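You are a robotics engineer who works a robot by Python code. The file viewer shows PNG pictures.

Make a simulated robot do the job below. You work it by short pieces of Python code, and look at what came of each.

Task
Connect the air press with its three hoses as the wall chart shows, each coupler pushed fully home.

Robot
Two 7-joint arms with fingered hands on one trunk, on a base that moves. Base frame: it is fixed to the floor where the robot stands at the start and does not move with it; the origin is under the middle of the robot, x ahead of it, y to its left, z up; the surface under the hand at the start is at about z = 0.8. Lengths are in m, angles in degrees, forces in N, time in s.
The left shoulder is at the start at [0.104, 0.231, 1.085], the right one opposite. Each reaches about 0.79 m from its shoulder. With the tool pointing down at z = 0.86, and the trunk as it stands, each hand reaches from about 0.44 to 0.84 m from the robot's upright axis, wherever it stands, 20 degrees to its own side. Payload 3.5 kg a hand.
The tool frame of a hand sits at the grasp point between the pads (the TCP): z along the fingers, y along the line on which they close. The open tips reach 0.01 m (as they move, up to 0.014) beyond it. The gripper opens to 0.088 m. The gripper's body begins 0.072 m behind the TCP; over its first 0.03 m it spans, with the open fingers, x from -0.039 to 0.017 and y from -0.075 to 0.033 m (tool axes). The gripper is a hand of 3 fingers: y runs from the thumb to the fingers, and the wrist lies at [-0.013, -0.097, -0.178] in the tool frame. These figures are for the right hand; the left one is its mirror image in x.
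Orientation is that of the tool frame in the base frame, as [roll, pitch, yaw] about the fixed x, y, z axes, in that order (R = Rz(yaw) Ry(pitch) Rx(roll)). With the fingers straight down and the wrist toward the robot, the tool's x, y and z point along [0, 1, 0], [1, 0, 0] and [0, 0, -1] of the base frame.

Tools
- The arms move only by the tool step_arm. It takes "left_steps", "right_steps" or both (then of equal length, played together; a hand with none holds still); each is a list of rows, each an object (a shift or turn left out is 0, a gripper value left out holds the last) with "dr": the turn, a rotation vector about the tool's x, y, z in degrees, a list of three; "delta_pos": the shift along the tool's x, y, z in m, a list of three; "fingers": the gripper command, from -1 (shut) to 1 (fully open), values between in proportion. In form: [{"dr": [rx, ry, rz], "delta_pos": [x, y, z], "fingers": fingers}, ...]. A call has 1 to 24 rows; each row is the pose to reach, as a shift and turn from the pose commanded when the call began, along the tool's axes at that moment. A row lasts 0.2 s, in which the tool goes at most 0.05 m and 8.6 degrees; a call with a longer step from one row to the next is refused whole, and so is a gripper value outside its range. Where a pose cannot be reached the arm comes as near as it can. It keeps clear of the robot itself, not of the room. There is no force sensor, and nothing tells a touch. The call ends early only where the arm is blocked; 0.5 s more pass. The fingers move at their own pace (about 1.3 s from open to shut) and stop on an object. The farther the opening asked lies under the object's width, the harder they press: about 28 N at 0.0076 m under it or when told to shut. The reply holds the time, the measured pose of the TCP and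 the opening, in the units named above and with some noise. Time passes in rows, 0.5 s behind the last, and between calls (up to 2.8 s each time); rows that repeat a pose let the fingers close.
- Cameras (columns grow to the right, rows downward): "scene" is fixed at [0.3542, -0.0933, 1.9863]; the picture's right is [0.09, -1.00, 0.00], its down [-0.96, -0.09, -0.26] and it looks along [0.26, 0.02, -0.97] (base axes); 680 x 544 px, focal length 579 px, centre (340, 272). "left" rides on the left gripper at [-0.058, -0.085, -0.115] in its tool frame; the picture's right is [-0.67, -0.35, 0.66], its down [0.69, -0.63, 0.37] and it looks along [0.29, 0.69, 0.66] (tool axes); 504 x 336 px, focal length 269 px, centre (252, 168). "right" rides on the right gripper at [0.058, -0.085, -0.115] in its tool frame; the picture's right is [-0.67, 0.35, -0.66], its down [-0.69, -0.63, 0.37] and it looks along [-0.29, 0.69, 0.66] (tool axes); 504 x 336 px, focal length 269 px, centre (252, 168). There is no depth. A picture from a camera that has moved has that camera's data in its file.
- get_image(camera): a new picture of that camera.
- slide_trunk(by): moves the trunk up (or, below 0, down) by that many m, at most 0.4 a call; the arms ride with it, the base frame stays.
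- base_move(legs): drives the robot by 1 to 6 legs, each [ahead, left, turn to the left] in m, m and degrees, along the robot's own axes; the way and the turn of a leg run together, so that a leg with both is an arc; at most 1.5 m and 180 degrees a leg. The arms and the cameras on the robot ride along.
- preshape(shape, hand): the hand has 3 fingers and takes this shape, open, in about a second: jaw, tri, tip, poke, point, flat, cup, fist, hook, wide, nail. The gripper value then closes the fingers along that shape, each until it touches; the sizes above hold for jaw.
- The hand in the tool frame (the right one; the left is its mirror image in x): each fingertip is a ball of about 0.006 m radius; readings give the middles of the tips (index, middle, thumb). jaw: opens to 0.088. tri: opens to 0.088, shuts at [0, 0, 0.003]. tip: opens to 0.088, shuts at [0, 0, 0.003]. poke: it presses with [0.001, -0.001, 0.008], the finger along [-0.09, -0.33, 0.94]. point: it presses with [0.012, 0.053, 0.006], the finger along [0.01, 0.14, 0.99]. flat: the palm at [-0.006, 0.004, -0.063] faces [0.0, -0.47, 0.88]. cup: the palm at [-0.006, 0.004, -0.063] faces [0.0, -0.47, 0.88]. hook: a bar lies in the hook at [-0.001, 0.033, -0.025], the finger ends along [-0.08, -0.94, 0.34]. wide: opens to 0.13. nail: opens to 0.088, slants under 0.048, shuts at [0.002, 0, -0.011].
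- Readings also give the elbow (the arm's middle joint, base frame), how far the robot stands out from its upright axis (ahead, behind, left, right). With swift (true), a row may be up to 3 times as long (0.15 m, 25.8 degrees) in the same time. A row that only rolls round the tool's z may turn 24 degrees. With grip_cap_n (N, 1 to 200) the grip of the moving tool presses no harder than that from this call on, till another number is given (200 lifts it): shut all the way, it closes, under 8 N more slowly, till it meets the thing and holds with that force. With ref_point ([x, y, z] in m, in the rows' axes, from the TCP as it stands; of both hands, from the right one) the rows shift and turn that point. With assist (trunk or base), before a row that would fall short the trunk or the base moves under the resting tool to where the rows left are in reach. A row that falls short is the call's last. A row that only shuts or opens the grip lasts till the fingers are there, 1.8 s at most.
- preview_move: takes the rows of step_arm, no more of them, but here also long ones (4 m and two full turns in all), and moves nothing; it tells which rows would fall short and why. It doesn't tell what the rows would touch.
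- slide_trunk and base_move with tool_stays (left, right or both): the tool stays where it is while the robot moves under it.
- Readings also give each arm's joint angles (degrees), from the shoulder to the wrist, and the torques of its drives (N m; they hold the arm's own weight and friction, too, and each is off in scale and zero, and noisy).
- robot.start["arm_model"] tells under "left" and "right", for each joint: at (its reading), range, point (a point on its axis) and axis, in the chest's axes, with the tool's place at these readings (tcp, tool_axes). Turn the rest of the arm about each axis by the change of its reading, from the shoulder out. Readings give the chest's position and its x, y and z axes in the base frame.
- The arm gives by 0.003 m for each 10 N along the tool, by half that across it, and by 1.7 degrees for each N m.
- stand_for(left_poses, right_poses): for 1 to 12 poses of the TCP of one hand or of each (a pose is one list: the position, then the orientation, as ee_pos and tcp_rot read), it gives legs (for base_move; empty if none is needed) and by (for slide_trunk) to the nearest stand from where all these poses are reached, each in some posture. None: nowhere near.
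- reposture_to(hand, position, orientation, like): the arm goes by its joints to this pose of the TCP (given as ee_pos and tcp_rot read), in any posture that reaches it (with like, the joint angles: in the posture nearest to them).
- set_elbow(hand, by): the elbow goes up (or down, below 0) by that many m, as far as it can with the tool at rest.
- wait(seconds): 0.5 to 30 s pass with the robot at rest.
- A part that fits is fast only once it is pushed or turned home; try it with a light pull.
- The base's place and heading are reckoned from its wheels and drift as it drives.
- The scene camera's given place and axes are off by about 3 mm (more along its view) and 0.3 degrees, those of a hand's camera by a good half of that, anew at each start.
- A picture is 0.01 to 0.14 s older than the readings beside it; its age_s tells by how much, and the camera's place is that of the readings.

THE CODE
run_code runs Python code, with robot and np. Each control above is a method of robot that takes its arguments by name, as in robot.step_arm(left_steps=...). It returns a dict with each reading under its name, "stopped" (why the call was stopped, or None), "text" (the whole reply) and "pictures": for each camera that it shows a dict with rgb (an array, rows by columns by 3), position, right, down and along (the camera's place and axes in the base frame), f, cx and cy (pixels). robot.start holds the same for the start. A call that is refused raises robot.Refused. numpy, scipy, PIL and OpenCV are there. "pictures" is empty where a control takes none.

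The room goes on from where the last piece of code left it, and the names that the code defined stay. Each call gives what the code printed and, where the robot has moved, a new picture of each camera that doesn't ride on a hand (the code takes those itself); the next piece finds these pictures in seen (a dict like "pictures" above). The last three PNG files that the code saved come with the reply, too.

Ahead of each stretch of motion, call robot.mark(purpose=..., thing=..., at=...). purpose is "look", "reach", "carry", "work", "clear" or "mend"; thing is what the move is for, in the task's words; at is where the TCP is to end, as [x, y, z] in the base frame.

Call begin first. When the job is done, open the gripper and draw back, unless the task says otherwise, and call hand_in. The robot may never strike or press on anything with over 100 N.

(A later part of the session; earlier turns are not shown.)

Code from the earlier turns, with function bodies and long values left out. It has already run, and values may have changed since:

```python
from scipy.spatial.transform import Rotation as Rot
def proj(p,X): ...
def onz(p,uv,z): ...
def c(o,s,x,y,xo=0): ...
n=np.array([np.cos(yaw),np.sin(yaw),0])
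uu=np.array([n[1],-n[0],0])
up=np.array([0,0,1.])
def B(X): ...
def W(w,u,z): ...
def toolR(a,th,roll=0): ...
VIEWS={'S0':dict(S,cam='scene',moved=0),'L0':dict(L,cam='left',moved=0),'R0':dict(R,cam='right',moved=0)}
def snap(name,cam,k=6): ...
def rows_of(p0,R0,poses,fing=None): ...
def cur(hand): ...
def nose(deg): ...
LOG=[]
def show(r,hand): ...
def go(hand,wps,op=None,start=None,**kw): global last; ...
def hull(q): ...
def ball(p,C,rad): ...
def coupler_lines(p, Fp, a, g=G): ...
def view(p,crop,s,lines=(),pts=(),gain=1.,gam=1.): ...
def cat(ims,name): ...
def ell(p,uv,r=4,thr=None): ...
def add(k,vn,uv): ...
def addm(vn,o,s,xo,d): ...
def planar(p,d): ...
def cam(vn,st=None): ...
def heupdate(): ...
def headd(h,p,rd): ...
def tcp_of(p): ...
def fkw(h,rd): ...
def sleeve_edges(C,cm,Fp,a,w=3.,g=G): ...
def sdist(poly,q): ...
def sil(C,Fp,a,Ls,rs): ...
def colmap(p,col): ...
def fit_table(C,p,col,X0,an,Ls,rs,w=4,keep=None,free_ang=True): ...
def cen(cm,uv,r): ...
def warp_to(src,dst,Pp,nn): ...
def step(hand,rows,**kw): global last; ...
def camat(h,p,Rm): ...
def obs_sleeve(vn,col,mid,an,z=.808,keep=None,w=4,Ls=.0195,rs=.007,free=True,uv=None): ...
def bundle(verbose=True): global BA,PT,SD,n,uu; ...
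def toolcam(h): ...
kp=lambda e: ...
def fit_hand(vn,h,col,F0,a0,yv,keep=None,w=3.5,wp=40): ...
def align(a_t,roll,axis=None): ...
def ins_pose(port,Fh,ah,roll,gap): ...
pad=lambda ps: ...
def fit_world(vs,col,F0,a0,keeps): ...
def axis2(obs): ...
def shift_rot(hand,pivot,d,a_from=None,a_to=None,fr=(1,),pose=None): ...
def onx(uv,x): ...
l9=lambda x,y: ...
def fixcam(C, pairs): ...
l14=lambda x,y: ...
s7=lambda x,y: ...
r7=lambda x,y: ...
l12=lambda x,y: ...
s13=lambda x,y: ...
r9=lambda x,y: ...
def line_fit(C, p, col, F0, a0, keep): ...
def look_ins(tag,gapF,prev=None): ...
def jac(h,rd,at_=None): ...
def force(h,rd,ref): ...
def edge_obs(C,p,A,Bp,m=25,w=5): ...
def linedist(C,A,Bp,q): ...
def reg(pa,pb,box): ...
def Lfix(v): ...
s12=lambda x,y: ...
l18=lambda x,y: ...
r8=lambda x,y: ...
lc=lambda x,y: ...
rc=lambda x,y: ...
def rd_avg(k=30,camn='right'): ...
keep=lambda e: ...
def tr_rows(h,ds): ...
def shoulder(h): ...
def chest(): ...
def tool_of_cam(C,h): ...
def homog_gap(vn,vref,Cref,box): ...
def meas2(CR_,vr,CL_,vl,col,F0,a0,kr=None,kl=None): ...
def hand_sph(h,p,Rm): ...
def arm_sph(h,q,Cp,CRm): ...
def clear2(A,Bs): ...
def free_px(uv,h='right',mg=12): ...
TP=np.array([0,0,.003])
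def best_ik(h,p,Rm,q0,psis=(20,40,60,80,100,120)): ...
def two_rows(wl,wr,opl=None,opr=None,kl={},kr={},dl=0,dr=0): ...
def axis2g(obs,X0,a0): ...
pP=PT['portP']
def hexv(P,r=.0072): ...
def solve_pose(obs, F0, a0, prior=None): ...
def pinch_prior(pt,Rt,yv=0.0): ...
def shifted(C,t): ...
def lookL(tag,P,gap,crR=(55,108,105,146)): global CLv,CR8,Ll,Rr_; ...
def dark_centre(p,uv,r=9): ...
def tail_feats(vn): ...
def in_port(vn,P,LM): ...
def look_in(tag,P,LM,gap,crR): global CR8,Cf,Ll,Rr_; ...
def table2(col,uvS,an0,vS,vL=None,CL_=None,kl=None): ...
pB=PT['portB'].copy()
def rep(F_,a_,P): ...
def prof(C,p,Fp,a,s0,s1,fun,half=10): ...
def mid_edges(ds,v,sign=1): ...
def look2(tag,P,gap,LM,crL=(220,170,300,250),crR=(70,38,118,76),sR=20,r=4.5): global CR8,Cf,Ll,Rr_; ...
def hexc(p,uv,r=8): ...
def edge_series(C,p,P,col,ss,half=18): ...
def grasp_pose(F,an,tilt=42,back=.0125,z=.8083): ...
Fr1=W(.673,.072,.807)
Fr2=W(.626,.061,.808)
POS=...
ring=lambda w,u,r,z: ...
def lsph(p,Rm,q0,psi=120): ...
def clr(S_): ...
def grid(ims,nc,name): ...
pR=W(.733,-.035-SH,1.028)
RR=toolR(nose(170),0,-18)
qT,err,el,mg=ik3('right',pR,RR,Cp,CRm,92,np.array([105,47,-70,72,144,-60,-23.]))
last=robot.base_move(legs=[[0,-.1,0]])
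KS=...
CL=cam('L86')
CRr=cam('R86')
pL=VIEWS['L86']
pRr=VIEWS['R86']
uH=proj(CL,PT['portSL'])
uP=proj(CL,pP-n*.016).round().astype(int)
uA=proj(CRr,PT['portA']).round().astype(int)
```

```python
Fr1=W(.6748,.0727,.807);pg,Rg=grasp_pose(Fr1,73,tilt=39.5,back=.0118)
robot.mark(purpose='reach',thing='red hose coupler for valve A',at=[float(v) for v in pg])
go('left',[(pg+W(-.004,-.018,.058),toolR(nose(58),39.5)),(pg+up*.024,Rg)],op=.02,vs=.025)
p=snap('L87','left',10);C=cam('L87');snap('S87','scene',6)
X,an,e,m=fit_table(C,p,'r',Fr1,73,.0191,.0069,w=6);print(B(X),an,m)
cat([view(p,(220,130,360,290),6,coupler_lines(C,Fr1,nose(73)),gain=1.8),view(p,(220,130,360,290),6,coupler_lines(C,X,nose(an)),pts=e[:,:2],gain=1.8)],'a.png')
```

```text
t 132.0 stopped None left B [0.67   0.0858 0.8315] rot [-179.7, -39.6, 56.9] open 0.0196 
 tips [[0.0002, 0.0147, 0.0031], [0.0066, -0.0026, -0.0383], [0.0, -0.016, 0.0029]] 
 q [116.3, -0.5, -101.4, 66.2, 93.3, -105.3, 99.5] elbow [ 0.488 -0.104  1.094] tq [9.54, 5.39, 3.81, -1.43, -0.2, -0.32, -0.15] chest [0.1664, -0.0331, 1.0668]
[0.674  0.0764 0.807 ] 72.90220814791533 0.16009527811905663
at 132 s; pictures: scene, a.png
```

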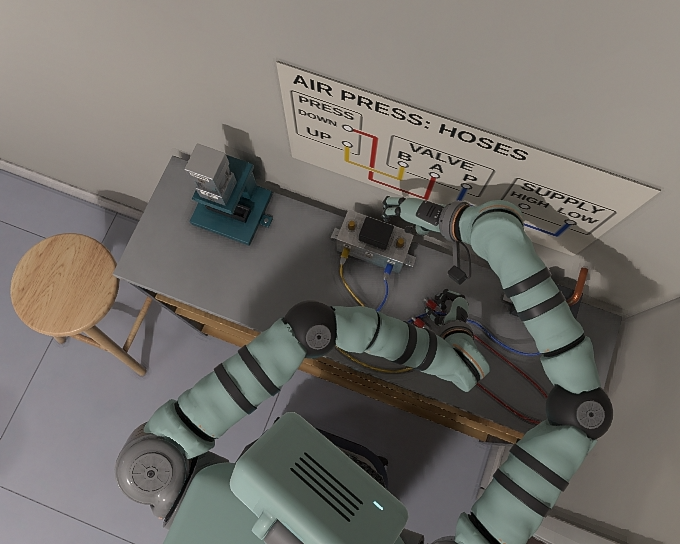

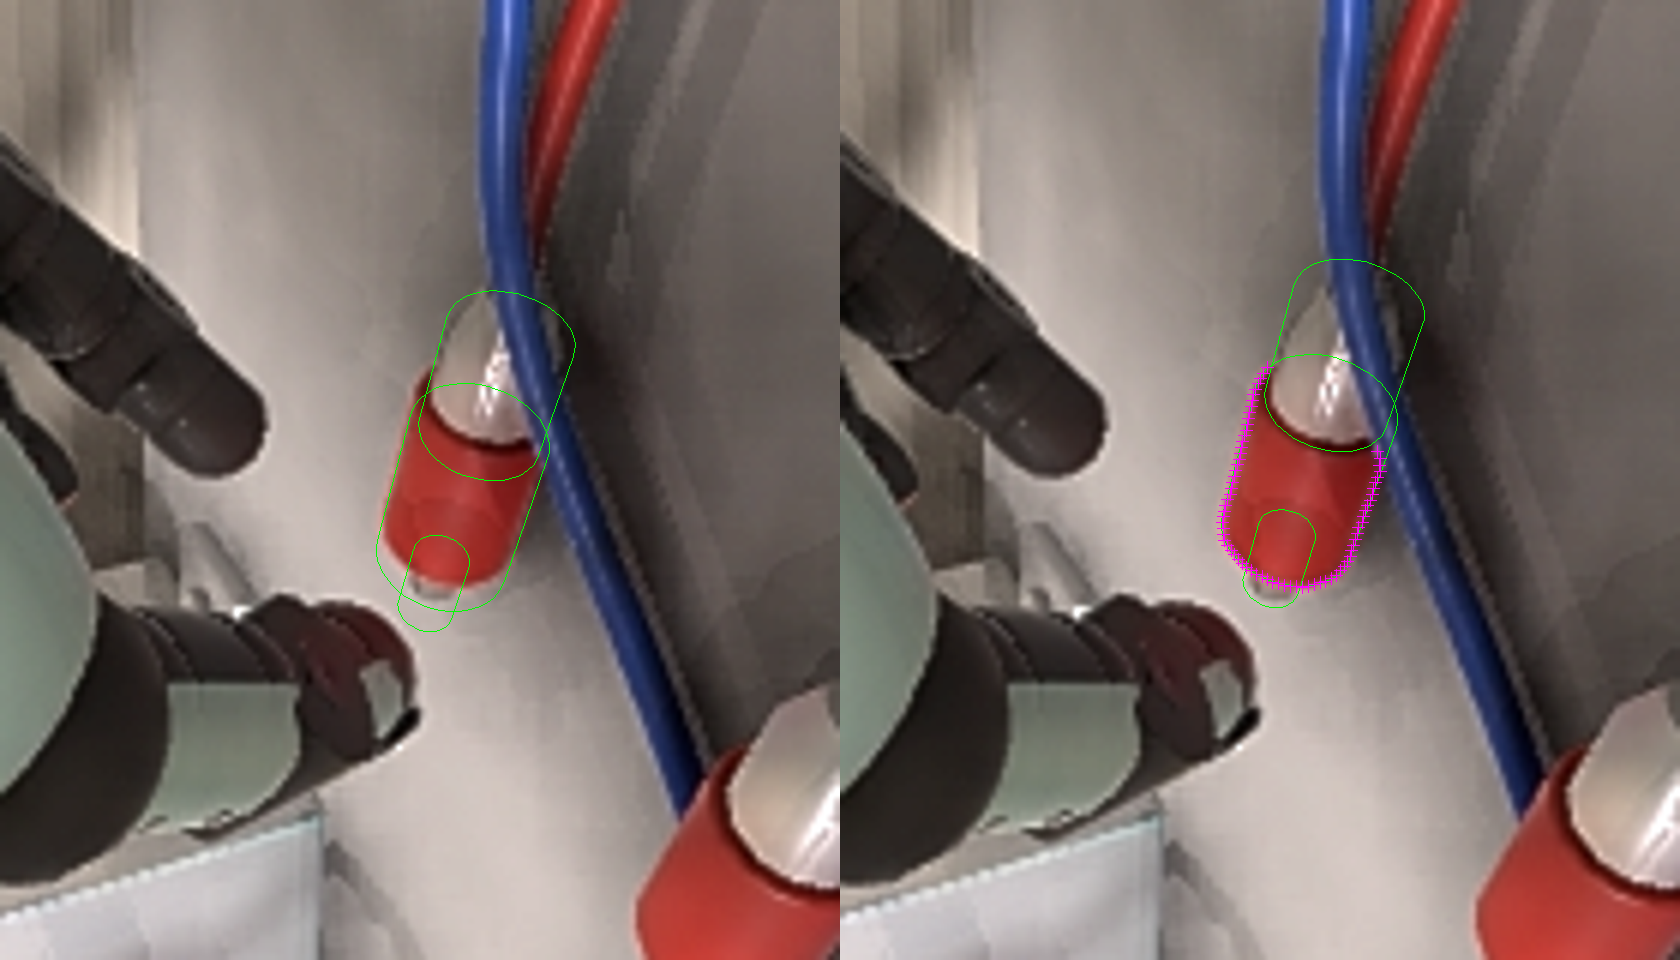

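```python
Cs=cam('S83');C=cam('L87')
sp=[c((290,230),6,x,y) for x,y in [(740,538),(775,520),(810,505),(850,497),(890,498),(930,507),(970,520)]]
lp=np.array([c((220,130),6,x,y) for x,y in [(508,0),(503,150),(515,290),(552,420),(590,520),(640,670),(690,800),(720,890)]])
lpd=np.c_[np.interp(np.linspace(0,7,300),np.arange(8),lp[:,0]),np.interp(np.linspace(0,7,300),np.arange(8),lp[:,1])]
Fr1=W(.675,.073,.807);a=nose(73);Y=np.cross(a,up)
for uv in sp:
    zs=np.linspace(.8,.84,81);Xs=np.array([onz(Cs,uv,z)+W(.001,-.0015,0) for z in zs]);d=[np.linalg.norm(lpd-q,axis=1).min() for q in proj(C,Xs)];X=Xs[np.argmin(d)]
    print(B(X).round(4),'behind front',round(-(X-Fr1)@a*1e3,1),'side',round((X-Fr1)@Y*1e3,1),round(min(d),1))
```

```text
[0.63   0.0567 0.8   ] behind front -2.5 side -47.8 15.3
[0.6404 0.066  0.8   ] behind front 3.4 side -35.1 0.3
[0.6497 0.0756 0.8005] behind front 9.9 side -23.4 0.2
[0.6569 0.0876 0.8025] behind front 19.2 side -13.1 0.3
[0.6607 0.1004 0.806 ] behind front 30.4 side -5.7 0.2
[0.6616 0.1139 0.81  ] behind front 43.0 side -0.8 0.3
[0.6618 0.1281 0.8115] behind front 56.5 side 3.5 0.3
at 132 s; pictures: none, as the robot has not moved
```

```python
p0,R0_=cur('left');pg,Rg=grasp_pose(Fr1,73,tilt=39.5,back=.012);pg=pg+Y*.0012
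ps=[(pg+a*.005+up*.014,Rg),(pg+a*.0075+up*.005,Rg),(pg+a*.007+up*.0016,Rg),(pg+a*.003+up*.0012,Rg),(pg-a*.0003+up*.0002,Rg)]
step('left',rows_of(p0,R0_,ps));print(B(pg))
p=snap('L88','left',10);C=cam('L88')
cat([view(p,(220,140,340,260),8,coupler_lines(C,Fr1,nose(73)),gain=2),view(VIEWS['L76'],(220,140,340,260),8,gain=2)],'a.png')
```

```text
t 134.1 stopped None left B [0.6728 0.0864 0.8116] rot [-179.9, -39.3, 57.7] open 0.0196 
 tips [[0.0002, 0.0147, 0.0031], [0.0066, -0.0026, -0.0383], [0.0, -0.016, 0.0029]] 
 q [112.1, -2.0, -100.7, 63.1, 89.3, -105.2, 99.1] elbow [ 0.489 -0.103  1.073] tq [9.47, 4.92, 3.78, -1.19, -0.17, -0.34, -0.16] chest [0.1662, -0.0332, 1.0673]
[0.6721 0.0867 0.8083]
at 134 s; pictures: scene, a.png
```

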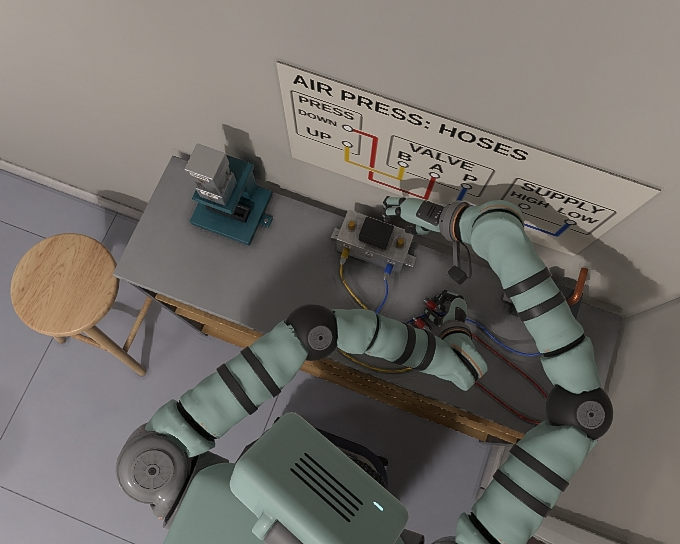

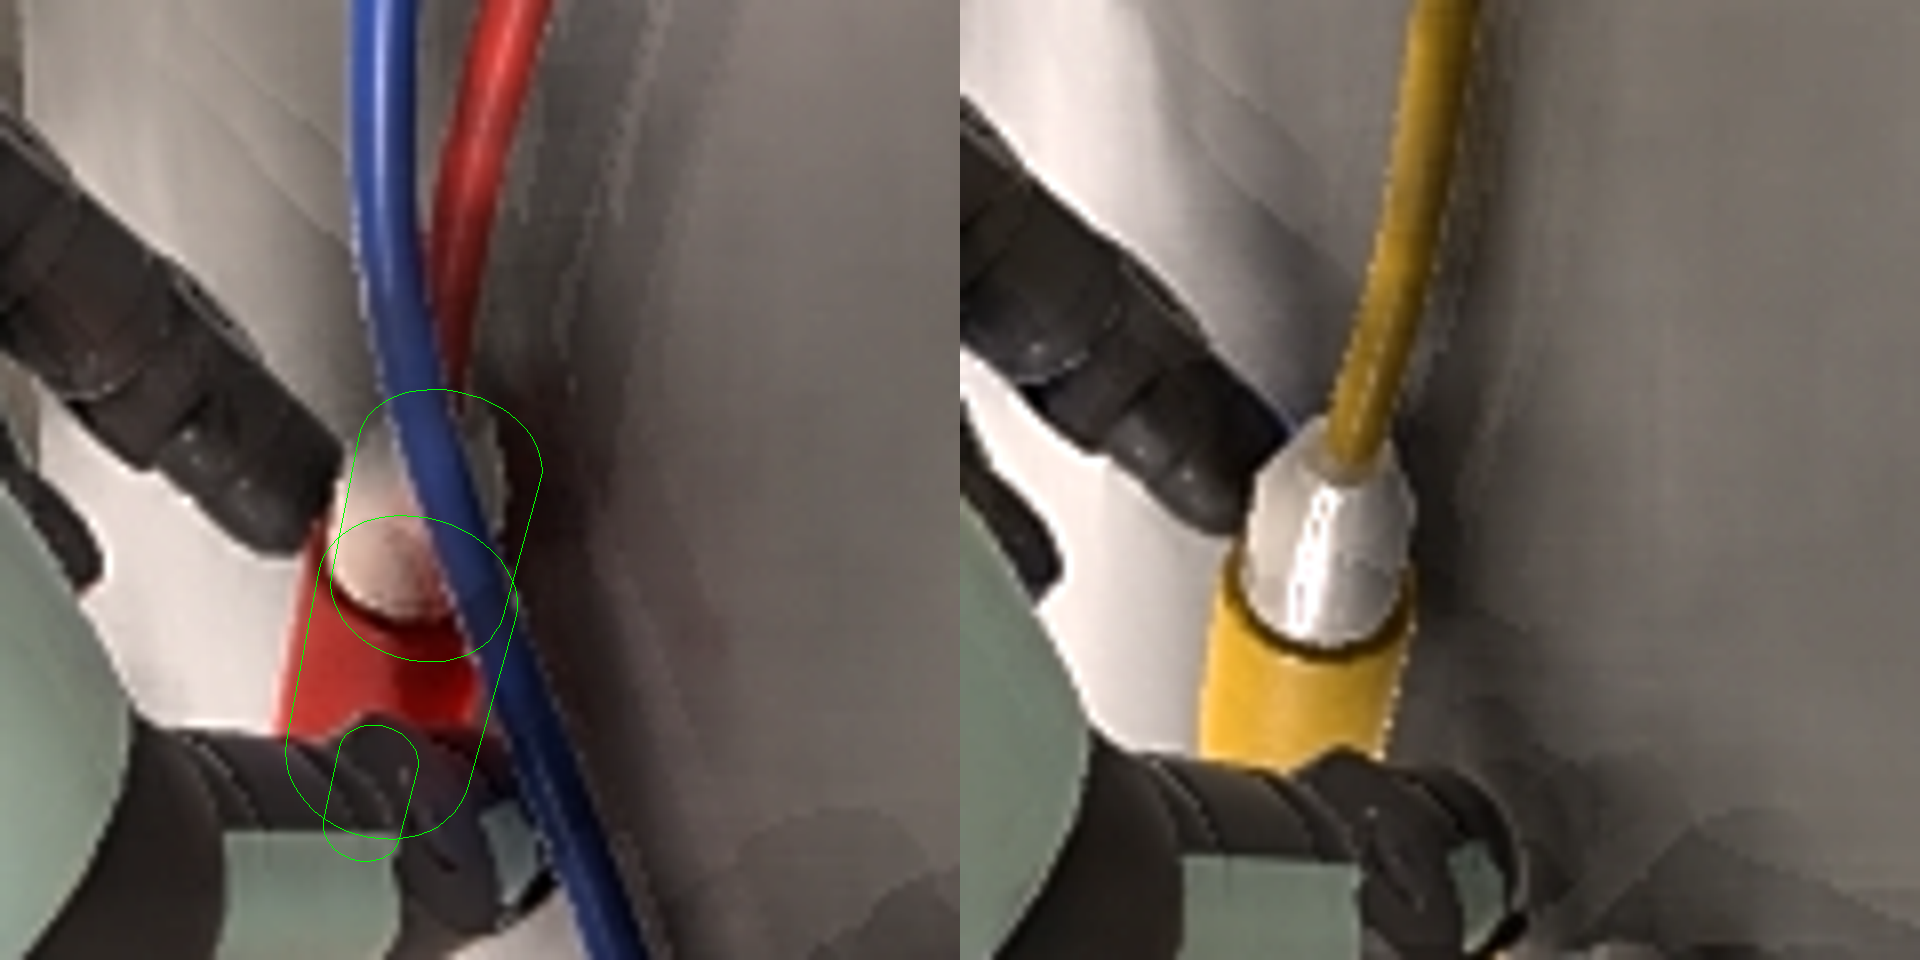

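```python
for vn,uvr,uvt in (('L88',c((220,140),8,412,548),None),('L76',c((220,140),8,1328,577,960),None)):
    C=cam(vn);pt,Rt=tool_of_cam(C,'left');a_=Rt@np.array([np.cos(np.radians(40)),0,np.sin(np.radians(40))]);a_[2]=0;a_/=np.linalg.norm(a_);Y_=np.cross(a_,up)
    print(vn,'tcp',B(pt).round(4))
    for z in (.806,.807,.808):
        X=onz(C,uvr,z);pin=pt+Rt@TP;print('  z',z,'rear behind pinch',round(-(X-pin)@a_*1e3,1),'side',round((X-pin)@Y_*1e3,1),'pinch above axis',round((pin[2]-z)*1e3,1),'width px',round(2*.0069*269/((X-C['position'])@C['along']),2))
C=cam('L88');X=onz(C,c((220,140),8,412,548),.807)+nose(73)*.0191
fun=lambda a:a[...,0]-a[...,1]
for s in (-.014,-.012,-.010):
    ds,v,e=prof(C,VIEWS['L88'],X,nose(73),s-.0005,s+.0005,fun,18);print(np.round(mid_edges(ds,v,1),2))
Ss=snap('S88','scene',8);view(Ss,(405,280,475,340),14,[coupler_lines(cam('S88'),W(.6734,.0737,.807),nose(73))[0]],gain=1.6).save('a.png')
```

```text
L88 tcp [0.675  0.0865 0.8119]
  z 0.806 rear behind pinch 8.5 side -0.6 pinch above axis 3.6 width px 24.82
  z 0.807 rear behind pinch 10.5 side -2.2 pinch above axis 2.6 width px 25.26
  z 0.808 rear behind pinch 12.5 side -3.7 pinch above axis 1.6 width px 25.73
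L76 tcp [ 0.5863 -0.1145  0.8095]
  z 0.806 rear behind pinch 5.4 side 0.1 pinch above axis 1.2 width px 24.56
  z 0.807 rear behind pinch 7.8 side -1.7 pinch above axis 0.2 width px 25.08
  z 0.808 rear behind pinch 10.3 side -3.5 pinch above axis -0.8 width px 25.62
[-6.82 12.87]
[-8.31 12.69]
[-9.87 12.31]
at 134 s; pictures: a.png
```

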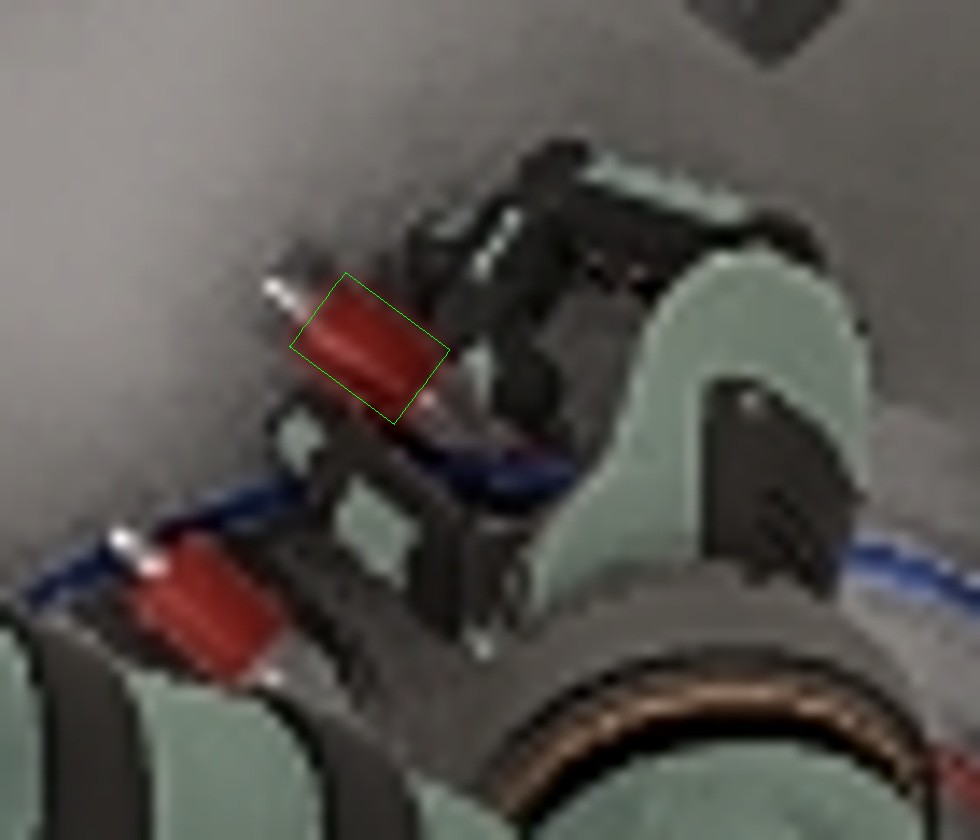

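```python
p0,R0_=cur('left')
step('left',rows_of(p0,R0_,[(p0-up*.0025,R0_),(p0-up*.0035-a*.002,R0_)]))
p=snap('L89','left',10);C=cam('L89');print(B(tool_of_cam(C,'left')[0]))
cat([view(p,(220,140,340,260),8,gain=2),view(VIEWS['L76'],(220,140,340,260),8,gain=2)],'a.png')
```

```text
t 134.9 stopped None left B [0.673  0.0882 0.8091] rot [179.9, -39.5, 57.8] open 0.0197 
 tips [[0.0, 0.0158, 0.003], [0.0066, -0.0026, -0.0383], [0.0008, -0.0162, 0.0021]] 
 q [108.9, -2.4, -97.2, 61.9, 86.1, -108.1, 98.6] elbow [ 0.488 -0.106  1.062] tq [7.73, 3.18, 3.85, -0.22, 0.25, 0.35, -0.03] chest [0.165, -0.0318, 1.0685]
[0.673  0.089  0.8085]
at 135 s; pictures: scene, a.png
```

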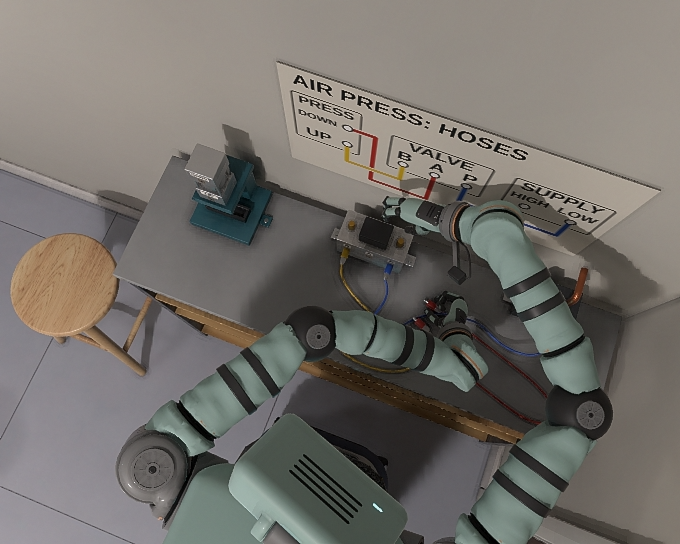

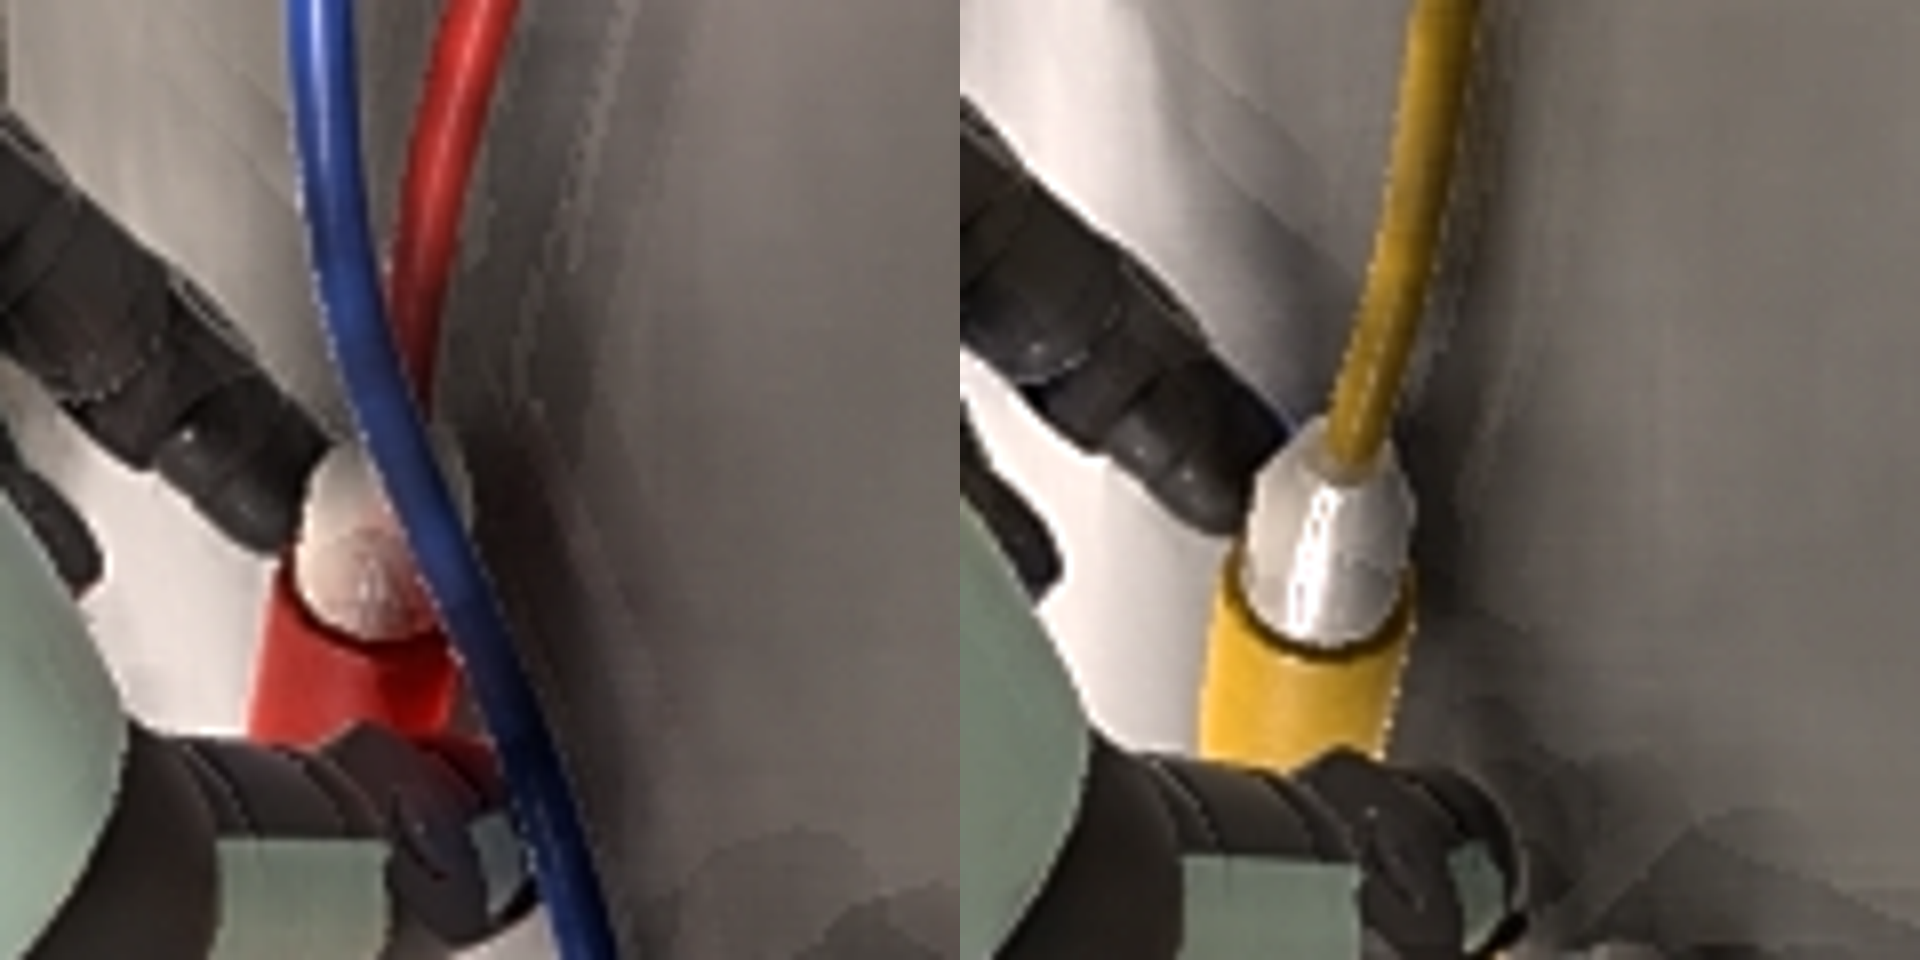

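```python
step('left',[{'fingers':-1}]*3,grip_cap_n=5)
p=snap('L90','left',10);C=cam('L90');print(B(tool_of_cam(C,'left')[0]))
cat([view(p,(220,140,340,260),8,gain=2),view(VIEWS['L77'],(220,140,340,260),8,gain=2)],'a.png')
```

```text
t 136.1 stopped None left B [0.6736 0.0888 0.8105] rot [179.6, -39.6, 58.0] open 0.0036 
 tips [[0.001, 0.0116, 0.0044], [0.0077, -0.0025, -0.0419], [0.0007, -0.0089, 0.0042]] 
 q [109.0, -2.5, -97.2, 61.9, 85.9, -108.1, 98.7] elbow [ 0.489 -0.103  1.058] tq [7.33, 3.27, 3.33, 0.13, 0.97, 0.48, -0.03] chest [0.165, -0.0322, 1.0684]
[0.6748 0.0887 0.81  ]
at 136 s; pictures: scene, a.png
```

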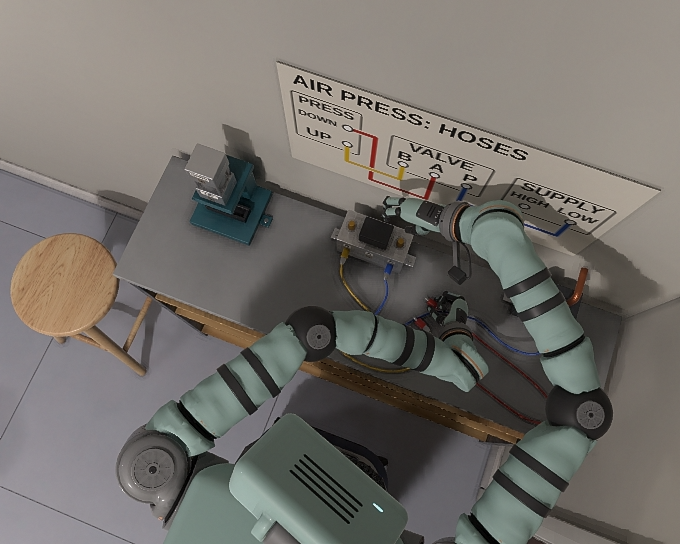

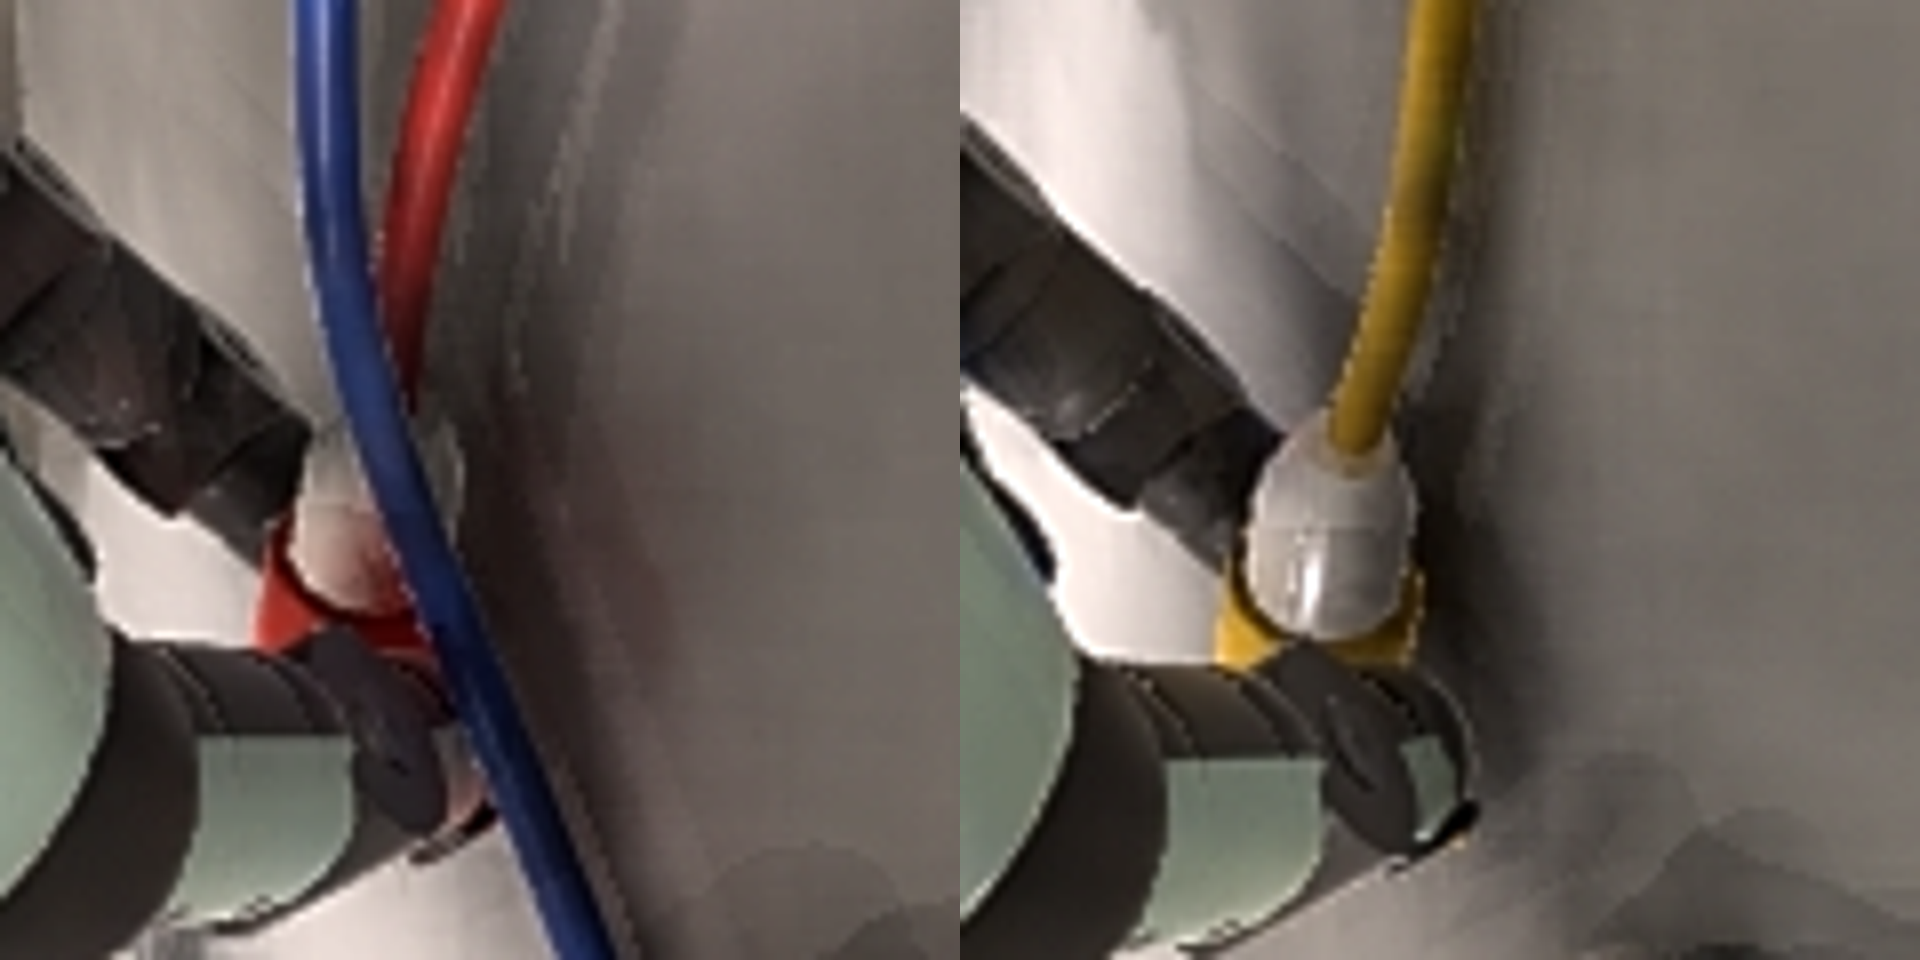

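```python
DRIFT=W(.0005,-.0015,0);pA=PT['portA']+DRIFT
t_=np.radians(33);aL=np.array([np.cos(t_),0,np.sin(t_)]);FhL=np.array([0,.0008,.004])+aL*.012
pi_,Ri=ins_pose(pA,FhL,aL,0,.012);pi_=pi_+up*.002;print(B(pi_))
p0,R0_=cur('left')
wps=[(p0+a*.006+up*.008,toolR(nose(73),39.5)),(W(.680,.060,.824),toolR(nose(71),39)),(W(.668,.028,.855),toolR(nose(58),38)),(W(.655,-.02,.874),toolR(nose(33),36)),(W(.659,-.068,.858),toolR(nose(7),34)),(pi_,Ri)]
robot.mark(purpose='carry',thing='red hose coupler to valve A',at=[float(v) for v in pi_])
go('left',wps,vs=.016,va=7.8)
Rr_=snap('R91','right',24);Ll=snap('L91','left',10);C=cam('L91');CR8=cam('R91')
cat([view(Ll,(150,60,400,336),4,coupler_lines(C,pA-n*.022,n)+coupler_lines(C,pP+DRIFT,n)+coupler_lines(C,pB+DRIFT,n),gain=2),view(Rr_,(0,190,130,336),7,coupler_lines(CR8,pA-n*.022,n),pts=[proj(CR8,pA)],gain=2.2)],'a.png')
```

```text
[ 0.6778 -0.0761  0.8451]
t 140.3 stopped None left B [ 0.6764 -0.0761  0.8412] rot [179.7, -32.7, -15.2] open 0.0021 
 tips [[-0.001, 0.0113, 0.0052], [0.007, -0.0028, -0.0459], [-0.0006, -0.0107, 0.0033]] 
 q [108.1, 58.9, -105.1, 111.8, 57.7, -22.4, 10.6] elbow [ 0.479 -0.403  1.136] tq [8.97, 3.88, 5.28, -0.31, 0.08, 0.04, -0.04] chest [0.1659, -0.0331, 1.066]
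at 140 s; pictures: scene, a.png
```

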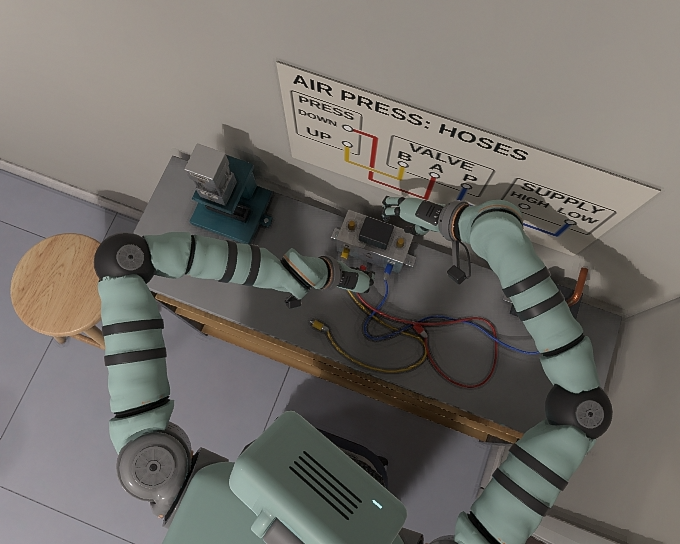

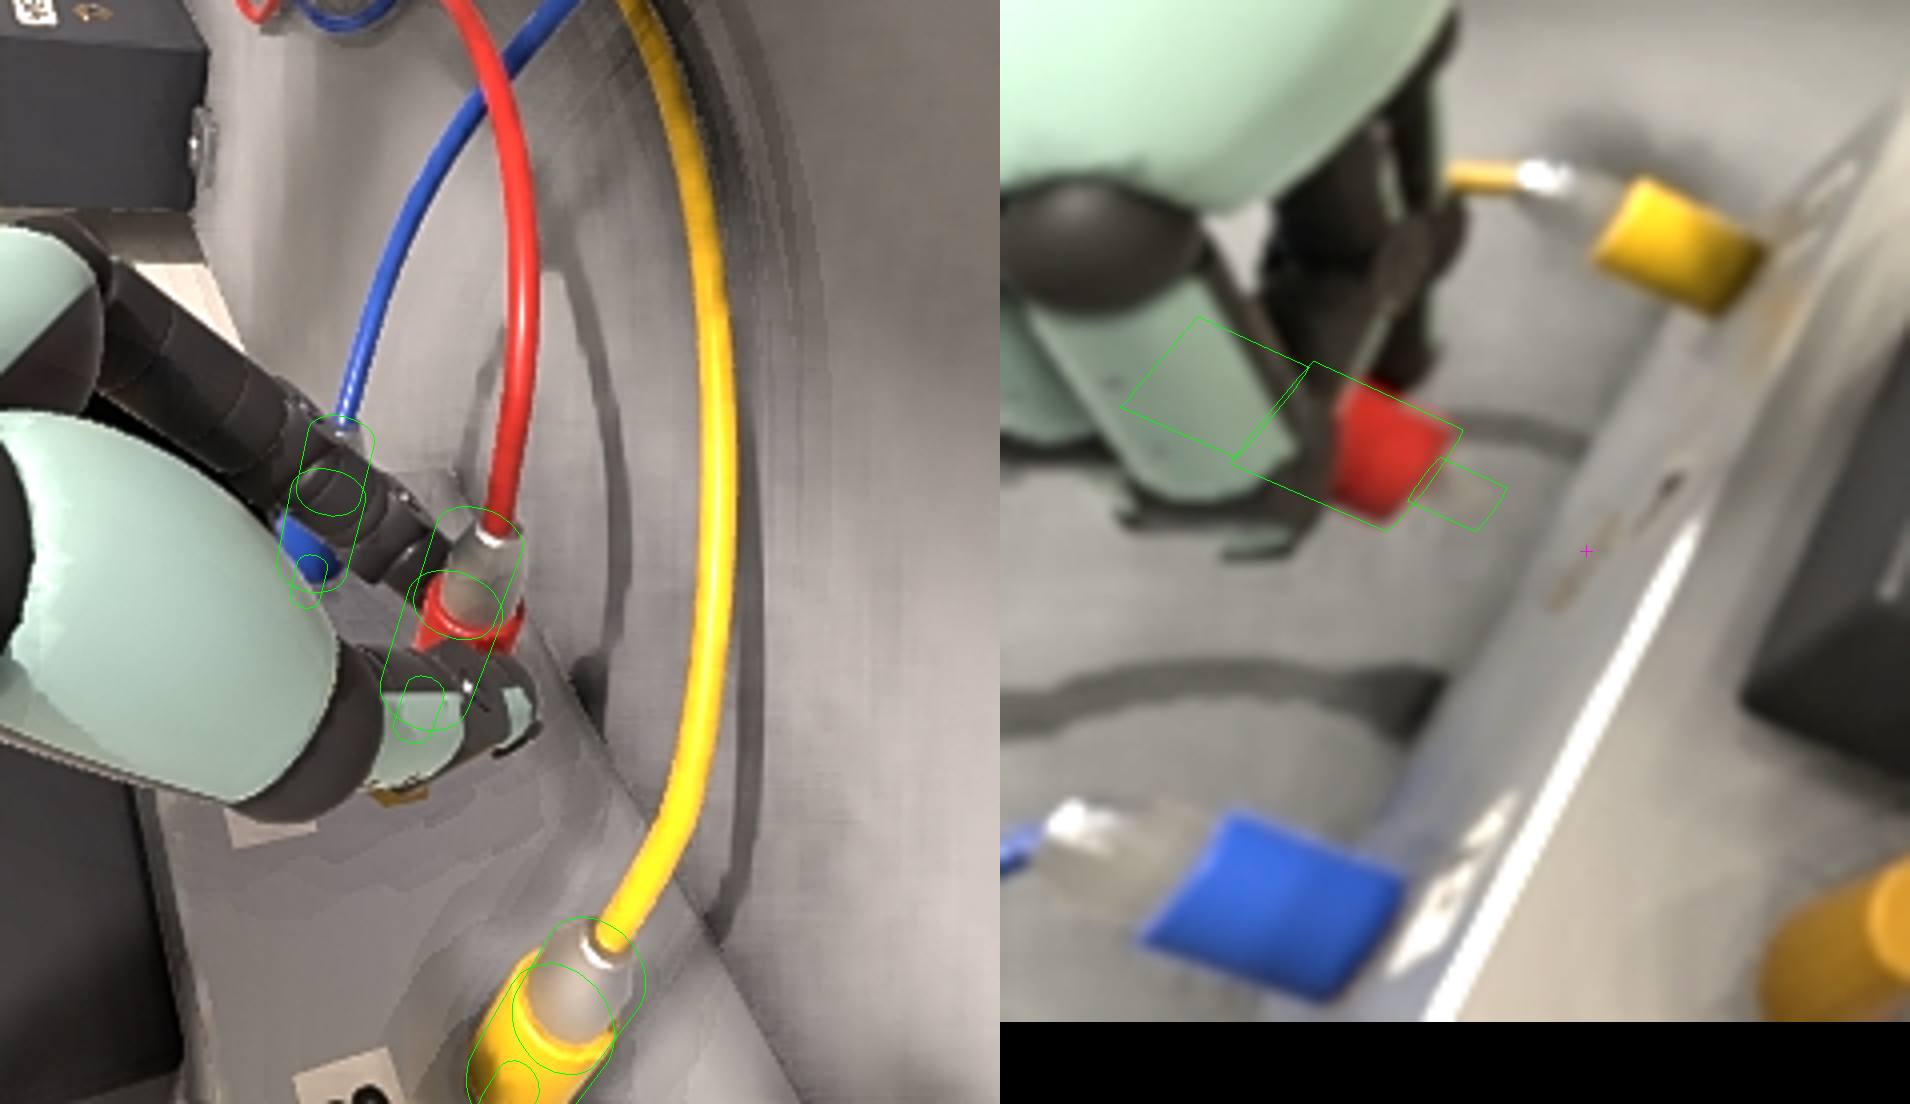

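```python
def hexl(C,P,r=.0075,rot=0): 
    t=np.radians(np.arange(7)*60+rot);return proj(C,np.array([P+r*(uu*np.cos(x)+up*np.sin(x)) for x in t]))
C78=fixcam(cam('L78'),[(PT['portA'],dark_centre(VIEWS['L78'],proj(cam('L78'),PT['portA']),4.5))])
cat([view(Ll,(235,180,295,275),11,coupler_lines(C,pA-n*.022,n)+[hexl(C,pA)],pts=[proj(C,pA-n*(.022+.0326)),proj(C,pA-n*(.022+.0191))],gain=2),view(VIEWS['L78'],(215,180,295,275),11,[hexl(C78,PT['portB']),hexl(C78,PT['portA'])],gain=2)],'a.png')
cat([view(Rr_,(35,210,115,336),8,coupler_lines(CR8,pA-n*.023,n)+coupler_lines(CR8,pB+DRIFT,n)[:1]+coupler_lines(CR8,pP+DRIFT,n)[:1]+[hexl(CR8,pA)],gain=2.2),view(Rr_,(42,238,96,284),22,coupler_lines(CR8,pA-n*.023,n)+[hexl(CR8,pA)],gain=2.2)],'b.png')
print(B(tool_of_cam(C,'left')[0]-pA))
```

```text
cam fix mm [ 0.2  0.3 -0. ] [-0.02  0.01 -0.  ] res [0. 0.]
[-0.0371 -0.0006  0.0016]
at 140 s; pictures: a.png, b.png
```

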